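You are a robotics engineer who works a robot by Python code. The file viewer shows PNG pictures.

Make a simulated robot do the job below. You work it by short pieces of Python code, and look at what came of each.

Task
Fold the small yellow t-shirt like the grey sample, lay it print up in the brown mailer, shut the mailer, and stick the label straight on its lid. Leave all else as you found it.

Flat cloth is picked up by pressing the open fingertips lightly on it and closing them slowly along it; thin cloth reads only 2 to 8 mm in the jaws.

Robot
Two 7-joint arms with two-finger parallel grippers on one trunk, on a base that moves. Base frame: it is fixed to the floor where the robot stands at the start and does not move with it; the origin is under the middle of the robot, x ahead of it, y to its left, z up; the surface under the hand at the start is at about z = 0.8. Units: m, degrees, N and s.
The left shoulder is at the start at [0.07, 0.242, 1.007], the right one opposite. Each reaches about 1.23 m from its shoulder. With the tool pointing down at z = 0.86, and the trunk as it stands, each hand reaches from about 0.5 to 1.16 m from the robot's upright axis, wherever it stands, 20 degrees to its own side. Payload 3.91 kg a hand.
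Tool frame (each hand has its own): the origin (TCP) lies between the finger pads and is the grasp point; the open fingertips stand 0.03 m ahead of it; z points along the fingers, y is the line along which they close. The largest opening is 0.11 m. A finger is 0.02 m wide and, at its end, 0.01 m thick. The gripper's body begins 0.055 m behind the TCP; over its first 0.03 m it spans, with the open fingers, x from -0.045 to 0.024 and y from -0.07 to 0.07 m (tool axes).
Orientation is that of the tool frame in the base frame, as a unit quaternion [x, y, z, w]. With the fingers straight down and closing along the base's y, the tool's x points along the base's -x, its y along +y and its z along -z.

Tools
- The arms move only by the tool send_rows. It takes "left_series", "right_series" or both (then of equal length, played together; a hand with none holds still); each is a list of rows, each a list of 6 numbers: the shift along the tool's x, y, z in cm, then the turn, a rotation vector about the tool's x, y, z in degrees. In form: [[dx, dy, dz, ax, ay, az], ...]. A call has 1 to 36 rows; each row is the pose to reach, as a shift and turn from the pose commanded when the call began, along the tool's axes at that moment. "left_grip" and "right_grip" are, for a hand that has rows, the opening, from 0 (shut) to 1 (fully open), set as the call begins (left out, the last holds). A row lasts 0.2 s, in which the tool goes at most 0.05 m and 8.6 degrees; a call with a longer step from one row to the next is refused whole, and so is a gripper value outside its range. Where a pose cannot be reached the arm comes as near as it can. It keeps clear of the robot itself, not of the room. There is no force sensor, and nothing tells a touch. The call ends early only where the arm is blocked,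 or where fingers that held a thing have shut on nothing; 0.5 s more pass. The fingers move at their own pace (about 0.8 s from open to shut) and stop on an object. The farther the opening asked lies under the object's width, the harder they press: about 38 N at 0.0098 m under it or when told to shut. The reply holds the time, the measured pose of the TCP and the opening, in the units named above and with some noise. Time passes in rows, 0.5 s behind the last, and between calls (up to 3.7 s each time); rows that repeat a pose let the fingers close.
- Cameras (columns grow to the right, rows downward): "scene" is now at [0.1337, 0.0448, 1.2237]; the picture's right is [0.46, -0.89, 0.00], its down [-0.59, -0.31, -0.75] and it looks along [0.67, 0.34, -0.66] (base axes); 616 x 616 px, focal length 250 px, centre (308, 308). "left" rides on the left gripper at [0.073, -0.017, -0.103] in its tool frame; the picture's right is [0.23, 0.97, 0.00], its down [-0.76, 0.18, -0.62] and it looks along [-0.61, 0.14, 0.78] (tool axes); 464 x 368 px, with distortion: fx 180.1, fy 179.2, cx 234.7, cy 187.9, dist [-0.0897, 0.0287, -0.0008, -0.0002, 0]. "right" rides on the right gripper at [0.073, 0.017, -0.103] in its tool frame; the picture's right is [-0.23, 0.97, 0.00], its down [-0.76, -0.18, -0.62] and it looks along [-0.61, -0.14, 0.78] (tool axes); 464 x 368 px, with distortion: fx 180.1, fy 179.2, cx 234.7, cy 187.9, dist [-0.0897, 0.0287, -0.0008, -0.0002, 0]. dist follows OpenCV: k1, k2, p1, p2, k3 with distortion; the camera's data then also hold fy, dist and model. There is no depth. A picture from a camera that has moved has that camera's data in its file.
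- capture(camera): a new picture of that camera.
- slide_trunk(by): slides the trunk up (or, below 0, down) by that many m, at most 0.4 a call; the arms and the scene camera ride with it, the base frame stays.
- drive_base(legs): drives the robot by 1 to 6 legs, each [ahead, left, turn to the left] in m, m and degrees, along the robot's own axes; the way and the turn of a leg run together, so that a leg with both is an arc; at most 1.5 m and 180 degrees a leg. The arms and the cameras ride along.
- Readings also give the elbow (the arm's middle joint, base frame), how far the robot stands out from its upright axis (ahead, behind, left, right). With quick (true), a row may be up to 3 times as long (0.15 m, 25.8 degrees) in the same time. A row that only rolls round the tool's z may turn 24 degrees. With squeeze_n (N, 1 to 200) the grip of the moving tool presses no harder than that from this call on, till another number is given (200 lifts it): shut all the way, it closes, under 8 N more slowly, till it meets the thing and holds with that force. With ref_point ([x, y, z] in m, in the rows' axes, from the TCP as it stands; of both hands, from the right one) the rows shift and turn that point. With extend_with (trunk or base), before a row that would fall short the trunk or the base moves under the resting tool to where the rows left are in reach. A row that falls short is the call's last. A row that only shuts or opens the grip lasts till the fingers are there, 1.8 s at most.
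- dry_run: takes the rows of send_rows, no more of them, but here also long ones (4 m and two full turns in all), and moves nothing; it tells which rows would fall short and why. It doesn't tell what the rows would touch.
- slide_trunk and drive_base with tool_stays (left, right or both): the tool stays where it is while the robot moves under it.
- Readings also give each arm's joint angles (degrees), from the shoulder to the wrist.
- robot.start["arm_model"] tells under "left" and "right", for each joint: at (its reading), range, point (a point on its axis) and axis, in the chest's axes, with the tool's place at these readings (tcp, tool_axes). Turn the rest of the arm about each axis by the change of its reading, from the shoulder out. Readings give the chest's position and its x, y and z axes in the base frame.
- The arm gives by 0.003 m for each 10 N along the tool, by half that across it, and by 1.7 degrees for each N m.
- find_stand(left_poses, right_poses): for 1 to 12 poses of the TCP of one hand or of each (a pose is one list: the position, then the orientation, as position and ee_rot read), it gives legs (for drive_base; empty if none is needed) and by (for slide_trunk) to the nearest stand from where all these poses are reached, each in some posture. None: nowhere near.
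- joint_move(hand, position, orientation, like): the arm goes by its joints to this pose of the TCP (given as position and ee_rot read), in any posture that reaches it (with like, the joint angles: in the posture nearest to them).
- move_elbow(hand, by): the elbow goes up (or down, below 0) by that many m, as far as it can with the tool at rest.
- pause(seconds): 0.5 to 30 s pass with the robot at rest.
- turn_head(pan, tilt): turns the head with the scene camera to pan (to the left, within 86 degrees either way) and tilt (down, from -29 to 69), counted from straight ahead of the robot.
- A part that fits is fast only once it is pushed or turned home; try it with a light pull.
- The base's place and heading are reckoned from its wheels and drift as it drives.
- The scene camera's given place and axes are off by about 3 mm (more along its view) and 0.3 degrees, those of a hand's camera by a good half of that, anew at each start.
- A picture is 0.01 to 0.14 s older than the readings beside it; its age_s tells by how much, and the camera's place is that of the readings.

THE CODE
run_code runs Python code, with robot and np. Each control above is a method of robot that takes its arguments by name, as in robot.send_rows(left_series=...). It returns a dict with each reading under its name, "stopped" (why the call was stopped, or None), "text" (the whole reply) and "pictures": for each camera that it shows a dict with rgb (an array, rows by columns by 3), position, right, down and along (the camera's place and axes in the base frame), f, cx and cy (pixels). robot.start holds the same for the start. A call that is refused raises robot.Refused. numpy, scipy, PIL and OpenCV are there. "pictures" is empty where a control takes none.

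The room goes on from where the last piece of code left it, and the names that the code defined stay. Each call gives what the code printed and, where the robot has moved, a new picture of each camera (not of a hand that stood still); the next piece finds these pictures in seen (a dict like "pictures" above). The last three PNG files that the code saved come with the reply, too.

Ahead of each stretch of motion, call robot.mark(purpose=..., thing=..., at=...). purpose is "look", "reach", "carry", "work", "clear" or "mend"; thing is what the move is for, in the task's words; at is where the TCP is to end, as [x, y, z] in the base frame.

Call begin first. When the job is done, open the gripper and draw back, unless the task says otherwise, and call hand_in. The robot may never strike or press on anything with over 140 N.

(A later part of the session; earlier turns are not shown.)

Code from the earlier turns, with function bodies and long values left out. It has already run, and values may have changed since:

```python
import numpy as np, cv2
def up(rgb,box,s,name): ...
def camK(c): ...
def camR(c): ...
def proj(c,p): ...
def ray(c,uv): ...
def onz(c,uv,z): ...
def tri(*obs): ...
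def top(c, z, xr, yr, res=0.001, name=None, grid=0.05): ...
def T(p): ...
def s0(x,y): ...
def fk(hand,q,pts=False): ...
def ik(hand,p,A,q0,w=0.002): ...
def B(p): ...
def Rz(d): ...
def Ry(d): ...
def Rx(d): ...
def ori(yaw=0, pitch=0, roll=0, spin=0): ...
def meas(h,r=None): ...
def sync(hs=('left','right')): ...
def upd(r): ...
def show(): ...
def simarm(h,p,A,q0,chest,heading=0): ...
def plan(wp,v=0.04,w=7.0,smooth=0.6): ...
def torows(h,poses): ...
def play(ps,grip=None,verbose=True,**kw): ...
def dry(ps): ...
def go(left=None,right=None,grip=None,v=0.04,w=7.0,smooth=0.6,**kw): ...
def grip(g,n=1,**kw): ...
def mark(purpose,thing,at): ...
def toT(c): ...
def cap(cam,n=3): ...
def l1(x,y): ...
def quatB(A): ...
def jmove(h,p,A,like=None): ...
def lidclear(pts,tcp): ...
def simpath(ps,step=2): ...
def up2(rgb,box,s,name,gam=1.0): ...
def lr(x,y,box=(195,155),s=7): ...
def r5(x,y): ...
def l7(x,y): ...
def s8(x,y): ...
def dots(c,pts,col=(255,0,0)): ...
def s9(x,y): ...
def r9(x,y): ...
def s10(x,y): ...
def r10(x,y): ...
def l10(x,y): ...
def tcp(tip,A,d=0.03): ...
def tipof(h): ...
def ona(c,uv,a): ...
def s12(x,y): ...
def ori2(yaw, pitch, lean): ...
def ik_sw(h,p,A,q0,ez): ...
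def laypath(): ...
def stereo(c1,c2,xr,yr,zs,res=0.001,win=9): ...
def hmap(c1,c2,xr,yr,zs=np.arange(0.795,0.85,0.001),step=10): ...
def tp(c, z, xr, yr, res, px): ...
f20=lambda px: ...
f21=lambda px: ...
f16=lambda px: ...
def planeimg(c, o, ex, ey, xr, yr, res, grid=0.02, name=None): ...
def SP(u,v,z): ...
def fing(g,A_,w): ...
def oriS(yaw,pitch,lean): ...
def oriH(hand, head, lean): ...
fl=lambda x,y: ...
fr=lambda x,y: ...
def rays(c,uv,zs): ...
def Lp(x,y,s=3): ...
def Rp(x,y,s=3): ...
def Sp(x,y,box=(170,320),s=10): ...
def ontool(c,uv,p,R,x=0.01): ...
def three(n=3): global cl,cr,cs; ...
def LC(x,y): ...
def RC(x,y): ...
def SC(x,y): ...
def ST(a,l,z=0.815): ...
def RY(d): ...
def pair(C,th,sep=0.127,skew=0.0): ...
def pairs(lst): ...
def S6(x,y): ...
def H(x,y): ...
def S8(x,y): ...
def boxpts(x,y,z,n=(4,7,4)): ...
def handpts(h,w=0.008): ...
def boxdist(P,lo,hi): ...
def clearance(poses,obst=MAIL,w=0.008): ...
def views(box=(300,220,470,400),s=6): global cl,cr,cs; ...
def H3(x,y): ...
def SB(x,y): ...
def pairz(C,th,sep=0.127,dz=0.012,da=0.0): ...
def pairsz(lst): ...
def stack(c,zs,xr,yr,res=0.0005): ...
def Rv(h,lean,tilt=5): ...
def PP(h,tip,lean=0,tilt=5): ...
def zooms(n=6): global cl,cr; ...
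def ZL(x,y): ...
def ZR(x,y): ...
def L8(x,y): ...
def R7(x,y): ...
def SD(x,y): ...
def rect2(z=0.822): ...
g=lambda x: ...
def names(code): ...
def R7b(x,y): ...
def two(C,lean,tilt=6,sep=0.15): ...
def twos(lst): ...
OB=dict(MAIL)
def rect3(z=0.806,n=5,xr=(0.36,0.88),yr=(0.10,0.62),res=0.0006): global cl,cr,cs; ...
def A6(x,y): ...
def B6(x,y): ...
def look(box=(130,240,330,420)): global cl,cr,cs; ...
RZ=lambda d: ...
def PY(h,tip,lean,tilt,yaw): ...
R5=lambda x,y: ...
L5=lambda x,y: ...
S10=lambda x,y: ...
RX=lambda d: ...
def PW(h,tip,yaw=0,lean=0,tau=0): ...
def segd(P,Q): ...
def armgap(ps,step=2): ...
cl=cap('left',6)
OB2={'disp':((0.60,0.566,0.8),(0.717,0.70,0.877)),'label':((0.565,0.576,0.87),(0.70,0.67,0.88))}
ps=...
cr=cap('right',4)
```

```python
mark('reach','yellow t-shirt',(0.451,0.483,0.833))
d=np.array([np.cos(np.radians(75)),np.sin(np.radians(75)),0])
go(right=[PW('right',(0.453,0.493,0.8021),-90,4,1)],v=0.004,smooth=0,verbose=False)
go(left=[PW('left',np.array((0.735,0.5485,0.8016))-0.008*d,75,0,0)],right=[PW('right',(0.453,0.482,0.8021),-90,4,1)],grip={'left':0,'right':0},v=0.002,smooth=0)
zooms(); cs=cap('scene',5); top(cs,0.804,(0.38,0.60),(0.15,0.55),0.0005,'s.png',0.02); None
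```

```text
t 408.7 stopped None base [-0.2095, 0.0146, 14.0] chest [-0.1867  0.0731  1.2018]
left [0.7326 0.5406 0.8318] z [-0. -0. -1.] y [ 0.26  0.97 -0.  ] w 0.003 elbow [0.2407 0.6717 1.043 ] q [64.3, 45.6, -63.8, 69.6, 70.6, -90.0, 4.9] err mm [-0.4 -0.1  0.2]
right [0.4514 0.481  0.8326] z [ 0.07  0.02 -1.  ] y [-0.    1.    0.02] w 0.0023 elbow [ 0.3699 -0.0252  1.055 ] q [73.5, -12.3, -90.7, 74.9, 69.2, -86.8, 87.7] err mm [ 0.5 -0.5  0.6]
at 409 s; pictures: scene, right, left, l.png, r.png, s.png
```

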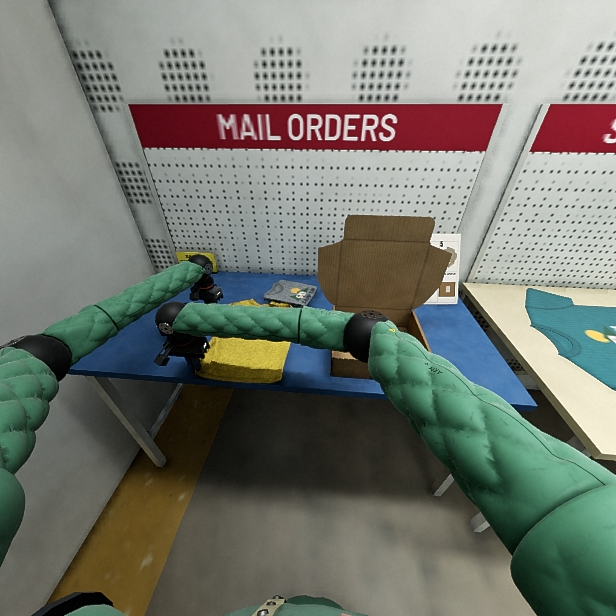

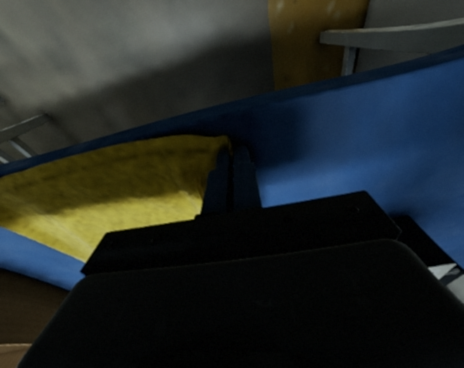

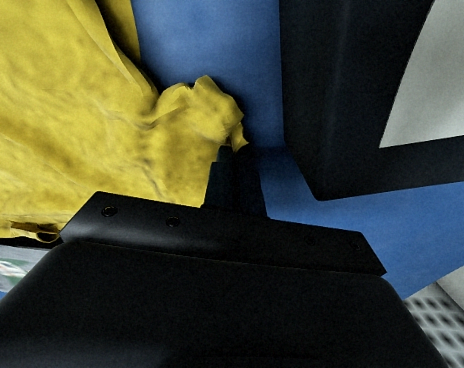

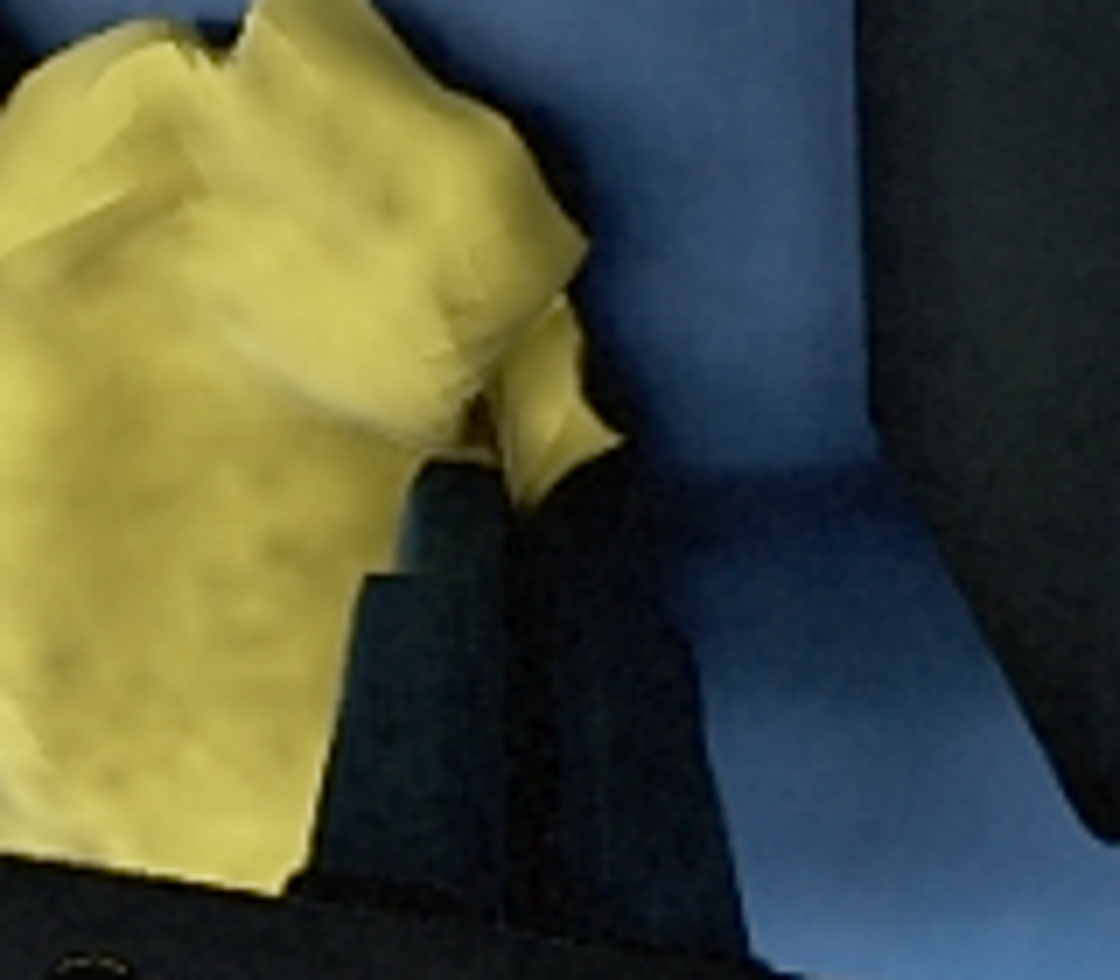

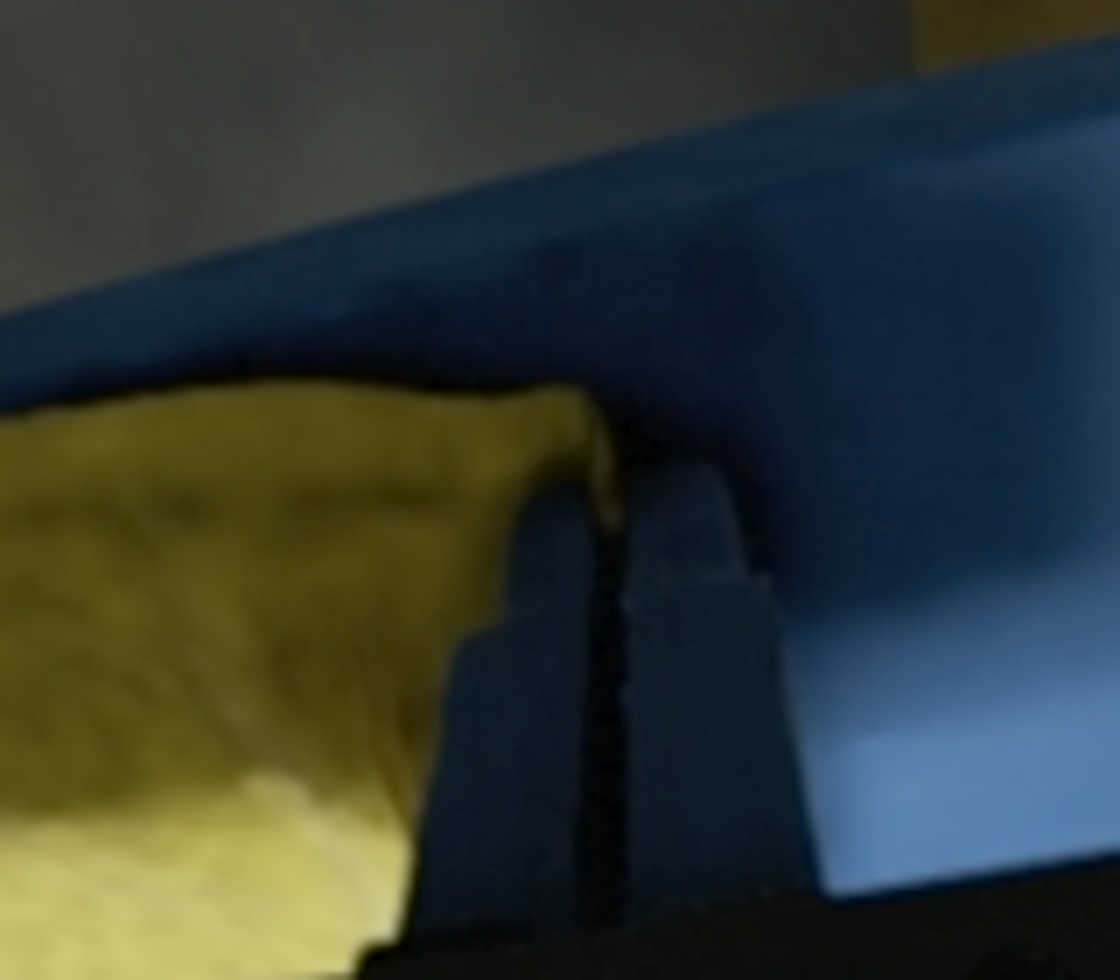

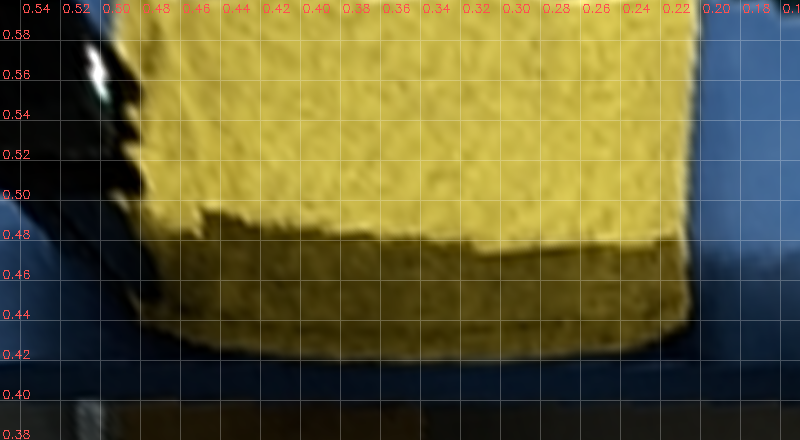

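```python
FL=[PW('left',(0.731,0.538,0.845),80,0,0),PW('left',(0.727,0.512,0.893),92,-2,2),PW('left',(0.724,0.44,0.926),110,-6,5),PW('left',(0.723,0.39,0.918),122,-8,7),PW('left',(0.722,0.34,0.885),134,-12,10),PW('left',(0.722,0.316,0.835),143,-15,12)]
FR=[PW('right',(0.453,0.480,0.818),-90,6,3),PW('right',(0.452,0.468,0.838),-90,9,8),PW('right',(0.451,0.443,0.852),-90,12,15),PW('right',(0.451,0.428,0.849),-90,12,20),PW('right',(0.451,0.415,0.838),-90,12,25),PW('right',(0.451,0.408,0.821),-90,12,30)]
ps=plan({'left':FL,'right':FR},0.02,6,0.5); clearance(ps,obst={**OB2,'lid':OB['lid']}); armgap(ps); print(dry(ps)['text'][:100])
mark('work','yellow t-shirt',(0.727,0.386,0.947))
go(left=FL[:4],right=FR[:4],v=0.02,w=6,smooth=0.5); look((160,250,360,410))
```

```text
left {'disp': (0.009, 'fingers'), 'label': (0.022, 'body'), 'lid': (0.06, 'cam')}
right {'disp': (0.111, 'body'), 'label': (0.079, 'body'), 'lid': (0.301, 'body2')}
gap [0.157, 0.17, 0.183, 0.191, 0.195, 0.194, 0.188, 0.178, 0.169, 0.163, 0.163]
{'left': array([  67.,   26.,  -66.,   65.,   65., -112.,   88.]), 'right': array([ 66.,   7., -87.,  98.,  53., -65.,  96.])}
dry: 19 rows; every row is in reach
every row is in reach
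t 412.0 stopped None base [-0.2095, 0.0146, 14.1] chest [-0.1855  0.0711  1.2014]
left [0.7265 0.3866 0.9473] z [-0.14  0.12 -0.98] y [-0.52  0.83  0.17] w 0.0033 elbow [0.3091 0.6114 1.102 ] q [75.7, 37.7, -71.5, 74.6, 74.9, -106.1, 66.6] err mm [-0.7  0.2 -0.2]
right [0.4452 0.4176 0.8769] z [ 0.21  0.33 -0.92] y [-0.    0.94  0.34] w 0.0026 elbow [ 0.3872 -0.1501  1.039 ] q [72.3, 1.1, -87.5, 95.3, 58.6, -74.6, 96.6] err mm [ 0.4 -0.4  0.3]
at 412 s; pictures: scene, right, left, l.png, r.png, s.png
```

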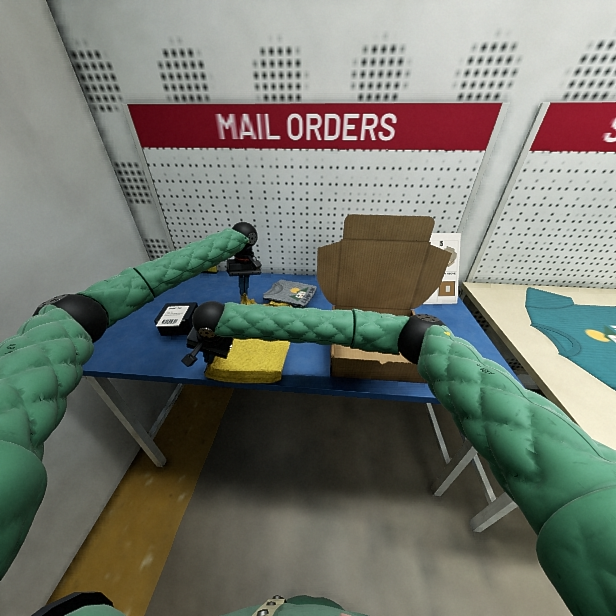

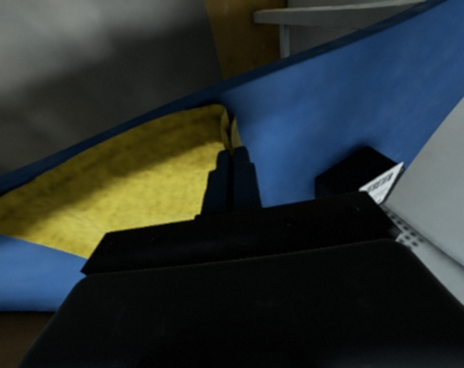

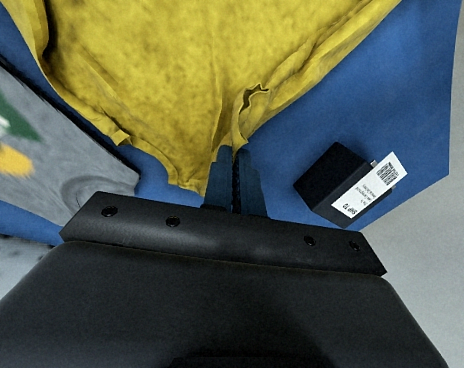

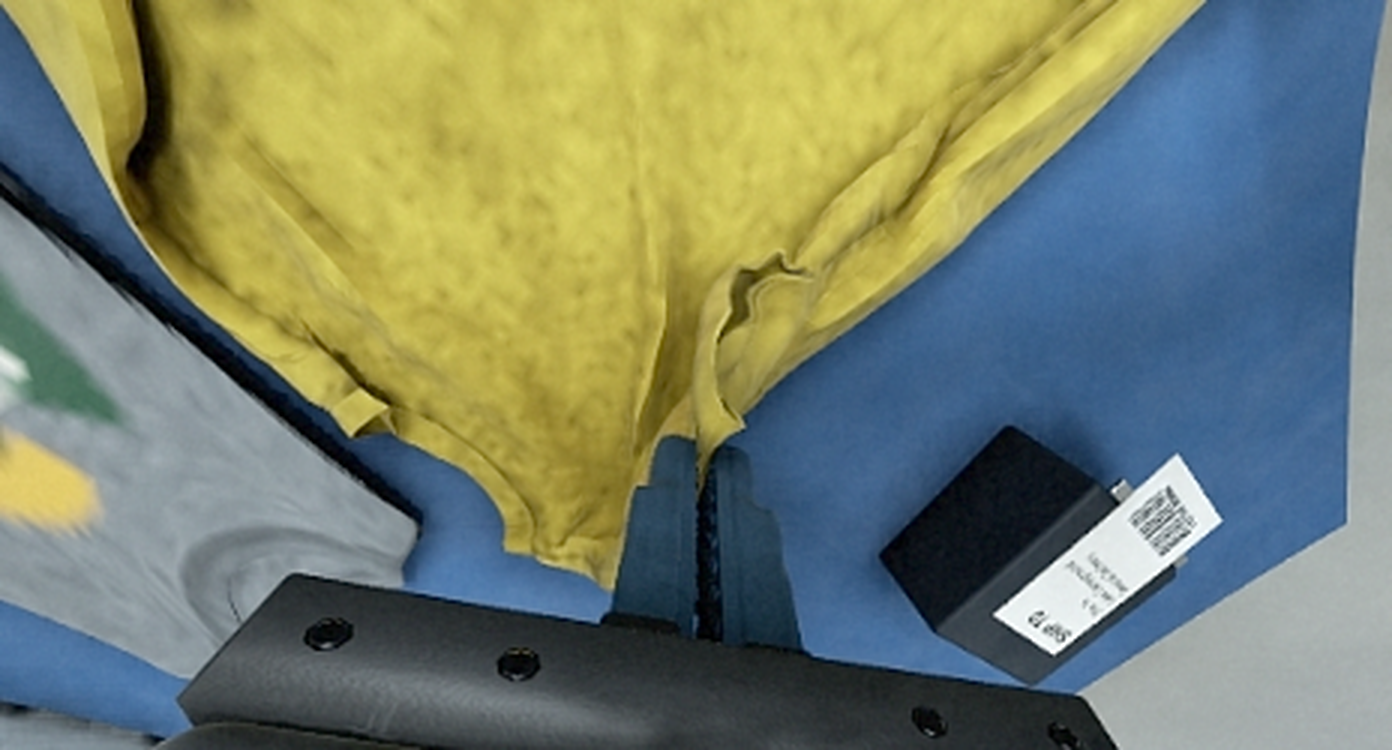

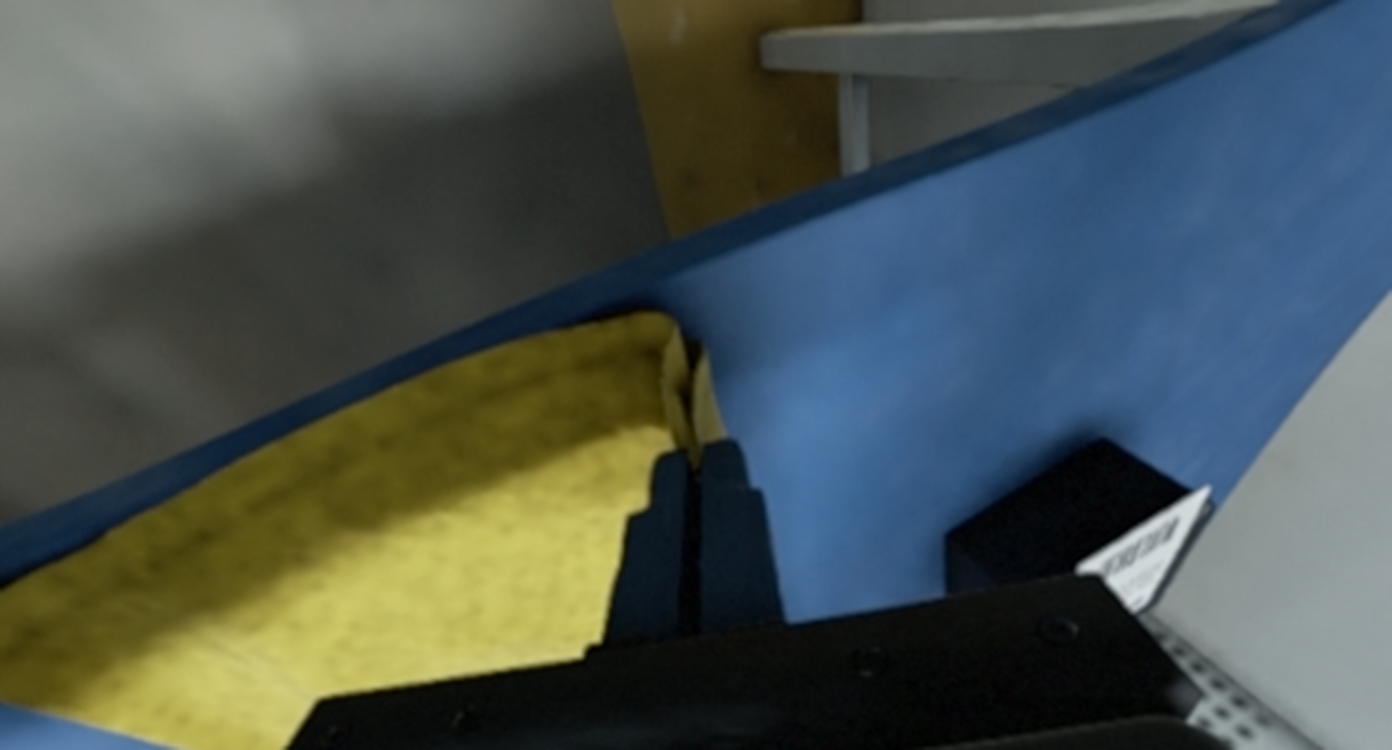

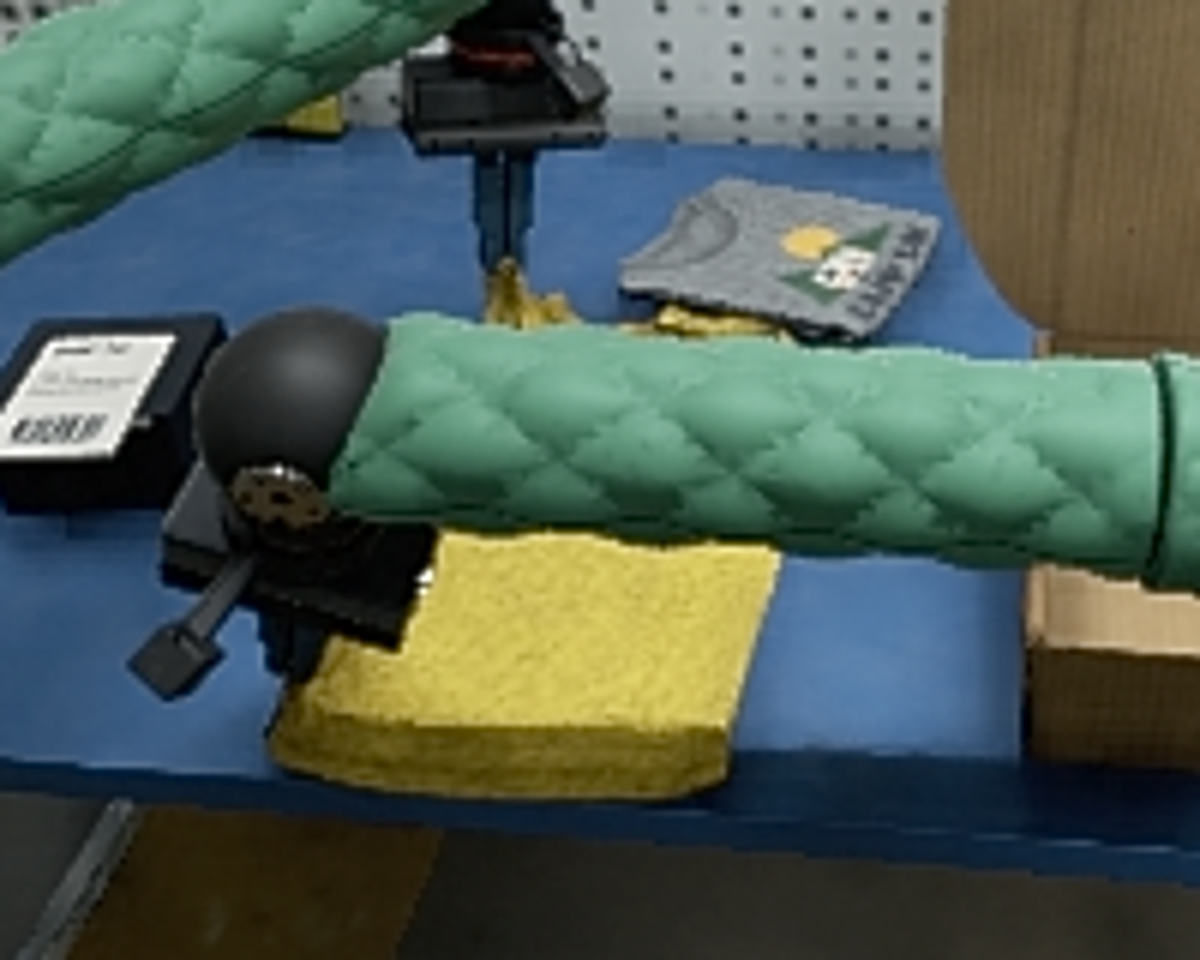

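```python
mark('work','yellow t-shirt',(0.726,0.313,0.858))
go(left=[PW('left',(0.722,0.34,0.885),134,-8,7),PW('left',(0.722,0.316,0.828),143,-8,7)],right=[FR[4],PW('right',(0.451,0.408,0.819),-90,12,30)],v=0.018,w=6,smooth=0.5)
rect3(0.808,4,(0.38,0.88),(0.14,0.54),0.0005)
```

```text
t 414.5 stopped None base [-0.2095, 0.0146, 14.1] chest [-0.1856  0.07    1.2015]
left [0.726  0.3119 0.8573] z [-0.14  0.12 -0.98] y [-0.79  0.59  0.18] w 0.0033 elbow [0.3244 0.5653 1.052 ] q [70.3, 32.0, -72.0, 72.8, 70.9, -101.7, 91.1] err mm [-0.1 -0.5 -0.2]
right [0.4451 0.3932 0.8445] z [ 0.2   0.49 -0.85] y [0.   0.87 0.5 ] w 0.0026 elbow [ 0.3712 -0.2018  0.996 ] q [67.4, 6.6, -87.0, 99.2, 53.4, -64.6, 97.1] err mm [ 0.4 -0.1  0.1]
at 414 s; pictures: scene, right, left, l.png, r.png, s.png
```

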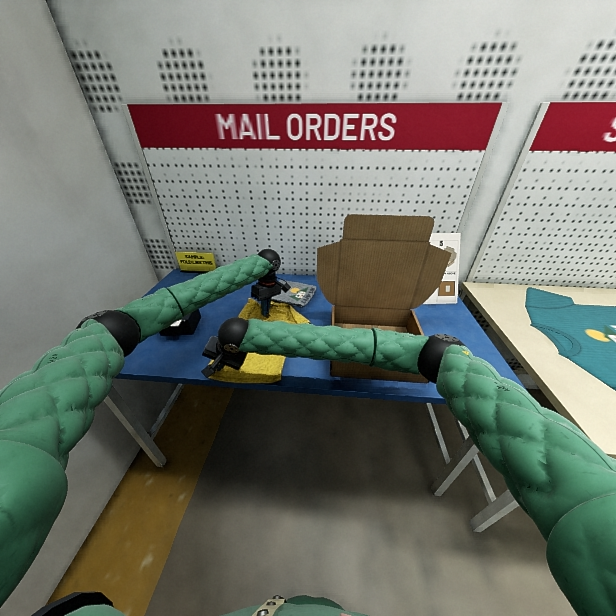

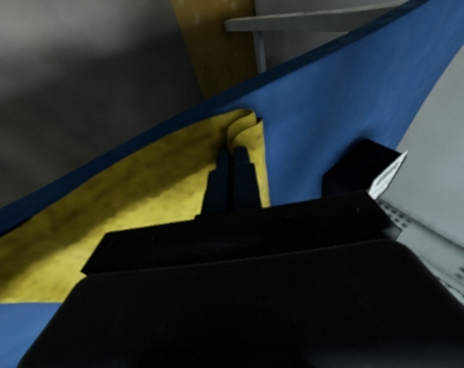

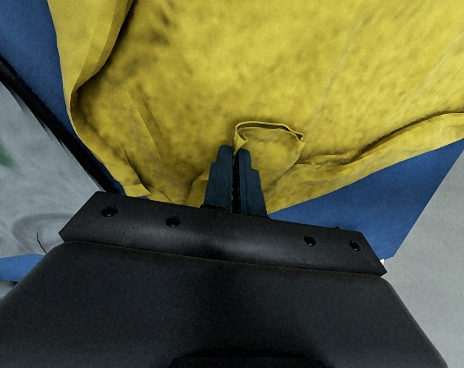

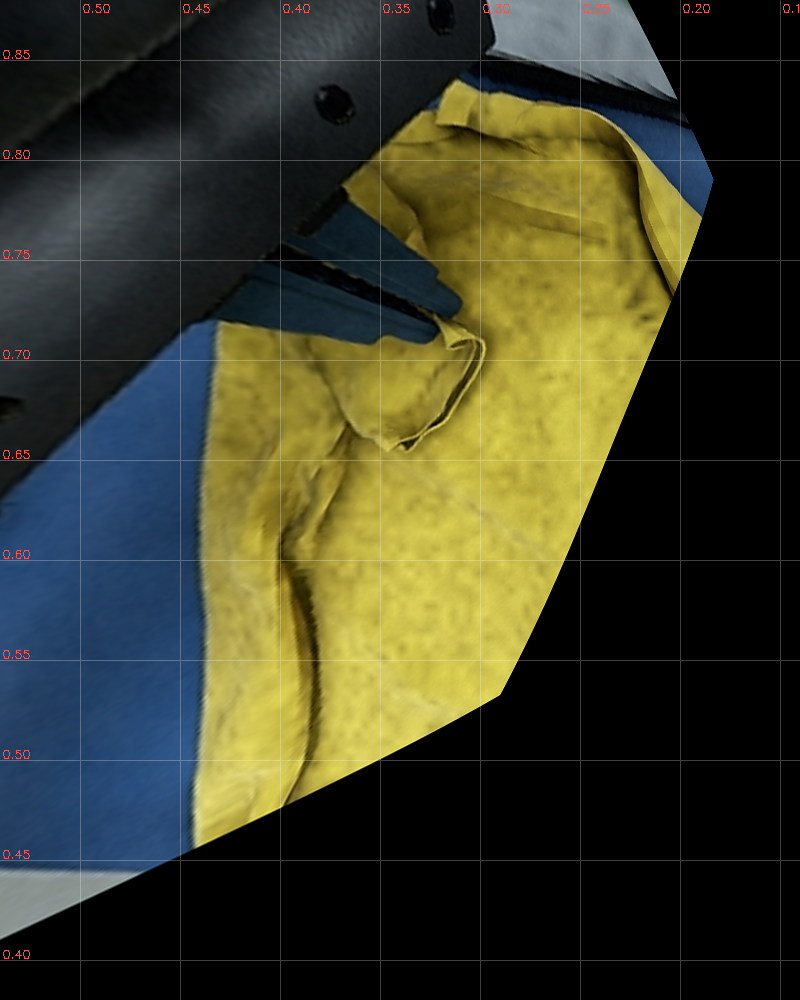

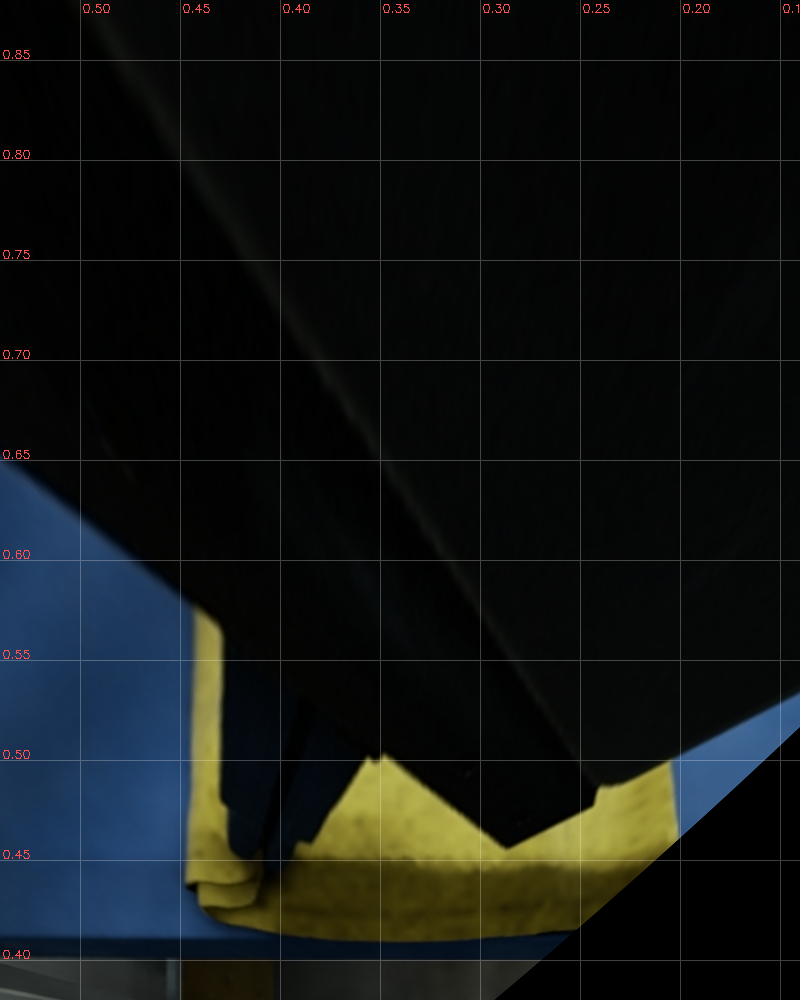

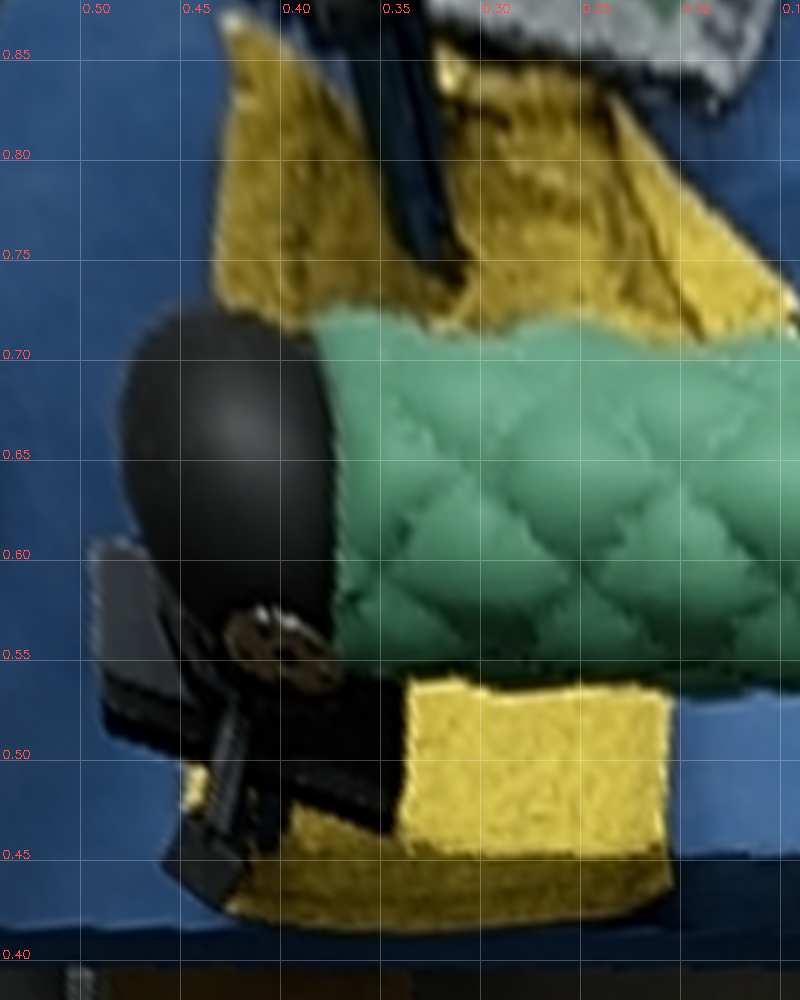

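```python
mark('work','yellow t-shirt',(0.726,0.307,0.846))
go(left=[PW('left',(0.722,0.311,0.817),143,-8,7)],right=[PW('right',(0.451,0.396,0.813),-90,12,33)],v=0.006,smooth=0.4,verbose=False)
mark('clear','yellow t-shirt',(0.72,0.27,0.92))
go(left=[PW('left',(0.724,0.309,0.818),143,-8,7)],right=[PW('right',(0.451,0.392,0.814),-90,12,33)],grip={'left':0.24,'right':0.24},v=0.001,smooth=0,verbose=False)
go(left=[PW('left',(0.735,0.298,0.85),143,-8,7),PW('left',(0.72,0.27,0.895),125,0,0)],right=[PW('right',(0.45,0.365,0.835),-90,12,30),PW('right',(0.45,0.30,0.875),-90,12,15)],v=0.025,w=8,smooth=0.5)
rect3(0.808,4,(0.38,0.88),(0.08,0.54),0.0005)
```

```text
t 419.2 stopped None base [-0.2095, 0.0145, 14.0] chest [-0.1856  0.0692  1.2016]
left [0.7199 0.2695 0.9243] z [ 0.  0. -1.] y [-0.57  0.82 -0.  ] w 0.0261 elbow [0.3208 0.5796 1.067 ] q [71.5, 33.7, -68.5, 80.9, 72.4, -97.5, 77.8] err mm [-0.1 -0.5 -0.7]
right [0.4442 0.2914 0.9038] z [ 0.21  0.25 -0.94] y [-0.    0.97  0.26] w 0.0264 elbow [ 0.3897 -0.26    1.069 ] q [75.3, 12.7, -87.4, 107.3, 62.4, -79.5, 96.1] err mm [ 0.4 -1.   0.5]
at 419 s; pictures: scene, right, left, l.png, r.png, s.png
```

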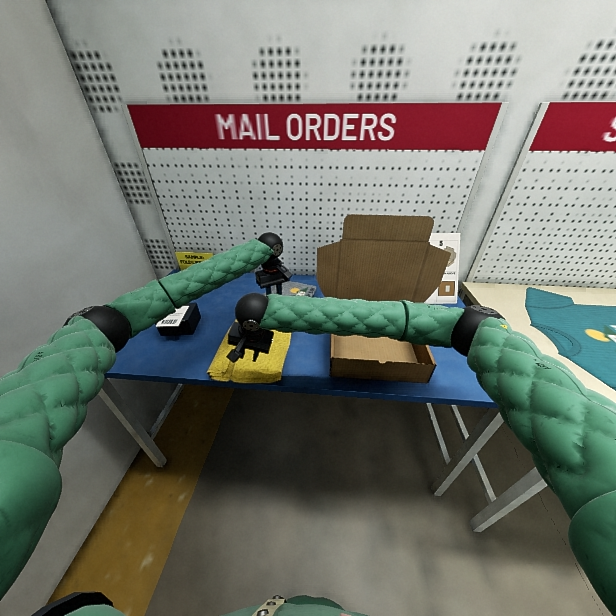

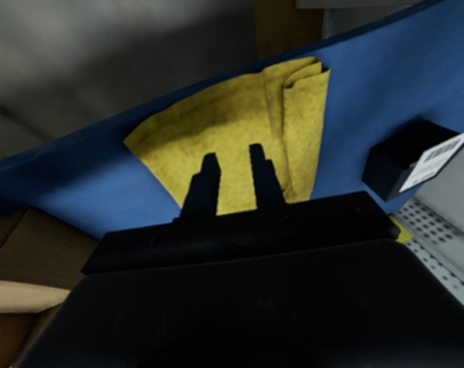

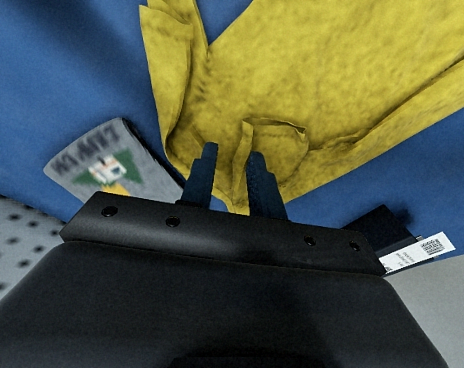

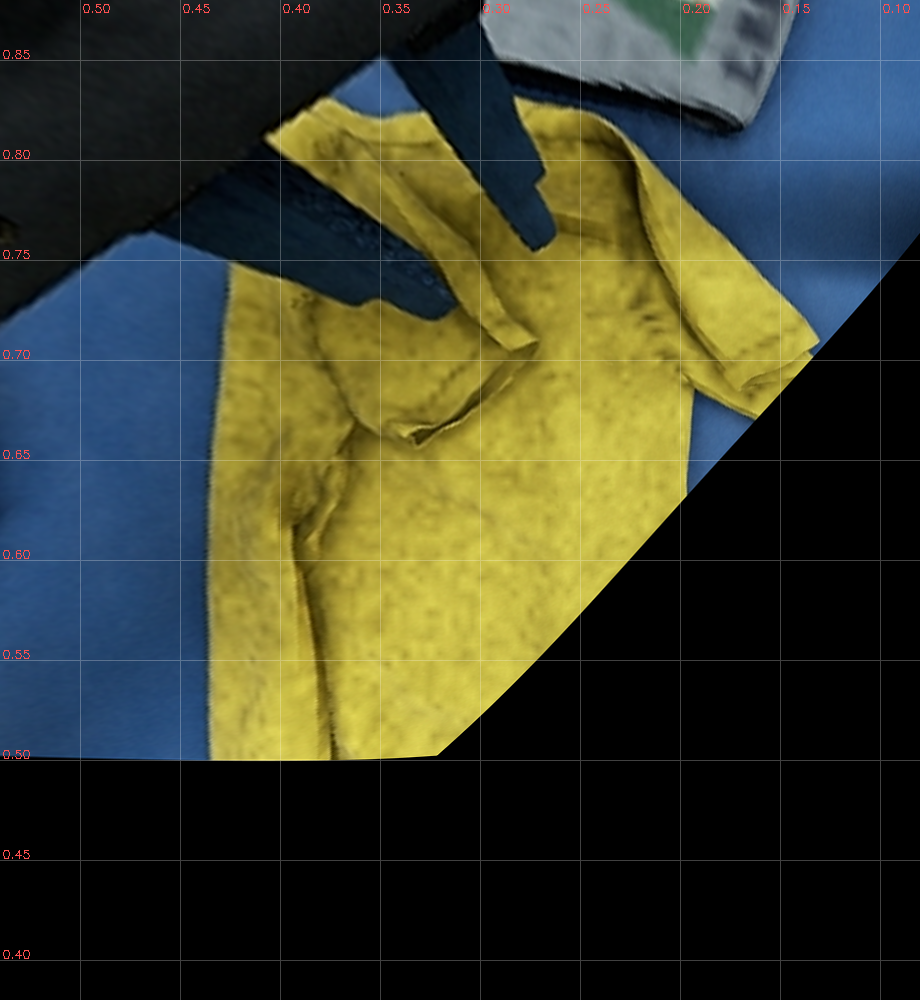

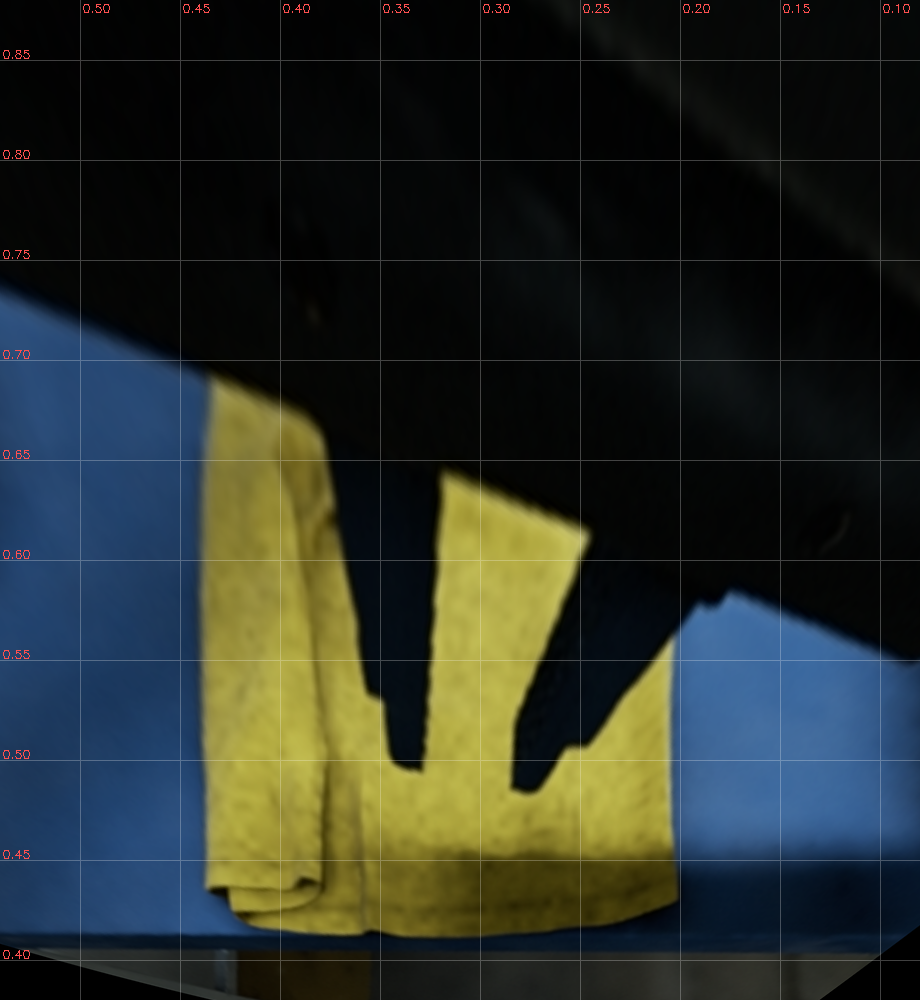

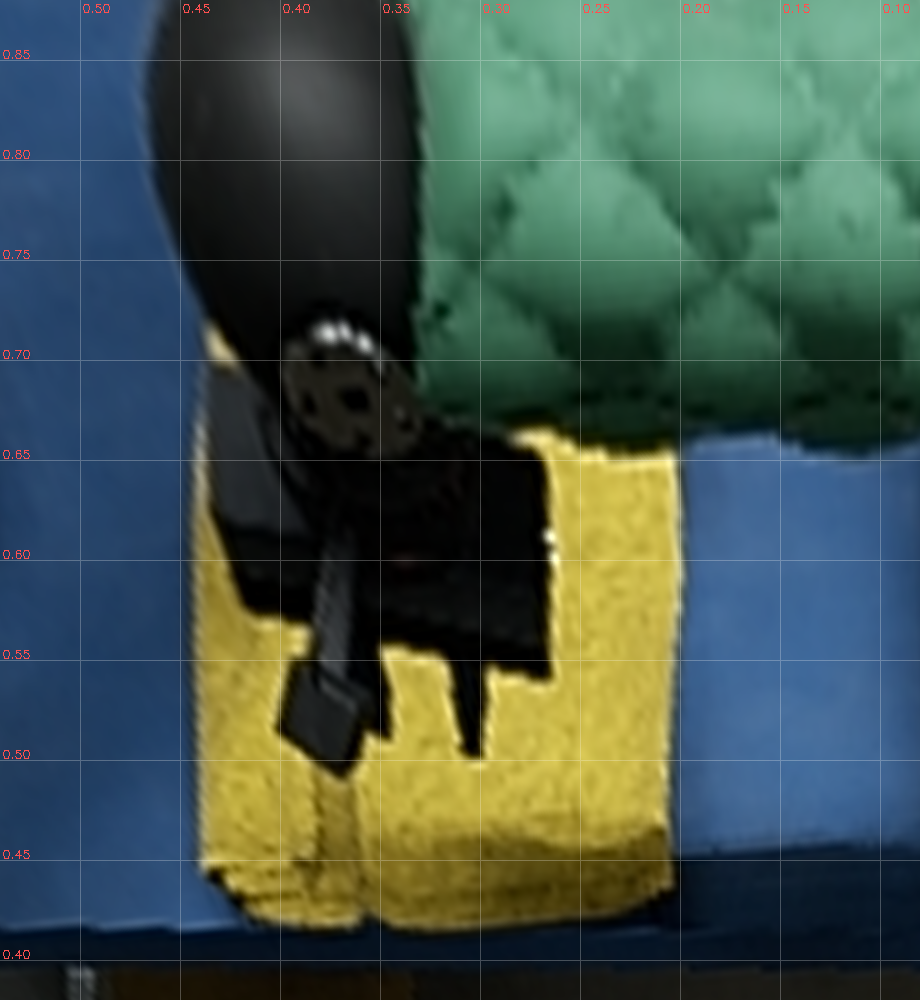

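```python
cl_prev=cl
ps=plan({'left':[PW('left',(0.70,0.182,0.85),124,12,-18)],'right':[PW('right',(0.45,0.215,0.838),-90,6,-1)]},0.025,7,0.6)
clearance(ps,obst=OB,w=0.03); armgap(ps); r=dry(ps); print(r['text'][:100])
ps2=plan({'left':[PW('left',(0.70,0.182,0.85),124,12,-18),PW('left',(0.70,0.175,0.806),124,12,-18)]},0.025,7,0.6); clearance(ps2,obst=OB,w=0.03)
```

```text
left {'lid': (0.031, 'body'), 'front': (0.181, 'cam'), 'lwall': (0.103, 'fingers'), 'rwall': (0.37, 'cam'), 'disp': (0.236, 'body')}
right {'lid': (0.238, 'body'), 'front': (0.099, 'body'), 'lwall': (0.099, 'body'), 'rwall': (0.38, 'body'), 'disp': (0.261, 'body')}
gap [0.218, 0.206, 0.185, 0.18]
{'left': array([ 61.,  35., -63.,  89.,  70., -77.,  83.]), 'right': array([ 77.,  15., -92., 105.,  70., -89.,  91.])}
dry: 6 rows; every row is in reach
every row is in reach
left {'lid': (0.025, 'body'), 'front': (0.164, 'cam'), 'lwall': (0.08, 'cam'), 'rwall': (0.355, 'cam'), 'disp': (0.236, 'body')}
at 419 s; pictures: scene
```

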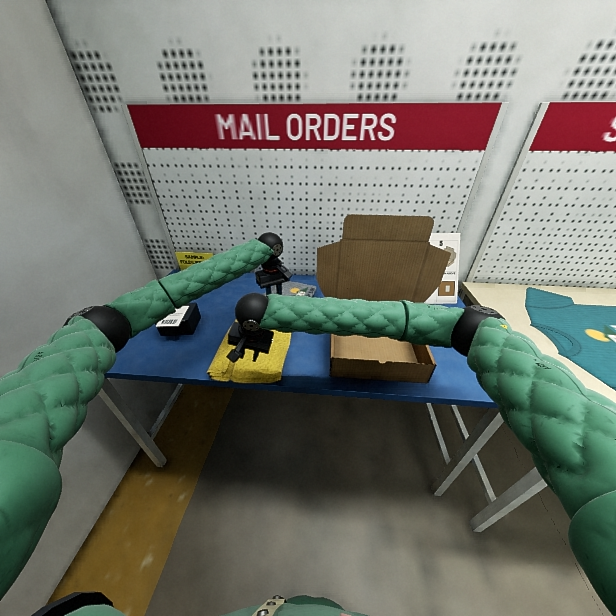

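```python
mark('reach','yellow t-shirt',(0.694,0.191,0.878))
play(ps,grip={'left':0.28,'right':0.31}); zooms()
up2(cl_prev['rgb'],(100,0,260,160),6,'p.png',0.75)
```

```text
t 420.7 stopped None base [-0.2095, 0.0146, 14.1] chest [-0.1859  0.069   1.2027]
left [0.6934 0.191  0.8779] z [ 0.21 -0.3  -0.93] y [-0.54  0.76 -0.36] w 0.0314 elbow [0.2868 0.5922 1.001 ] q [62.0, 35.1, -63.4, 90.3, 69.5, -77.5, 83.7] err mm [-0.4 -0.  -0. ]
right [0.4477 0.2152 0.8678] z [ 0.1  -0.02 -0.99] y [ 0.    1.   -0.02] w 0.0347 elbow [ 0.389  -0.2835  1.084 ] q [77.1, 15.3, -91.5, 106.0, 70.2, -89.8, 91.1] err mm [ 0.8 -0.3 -0. ]
at 421 s; pictures: scene, right, left, l.png, r.png, p.png
```

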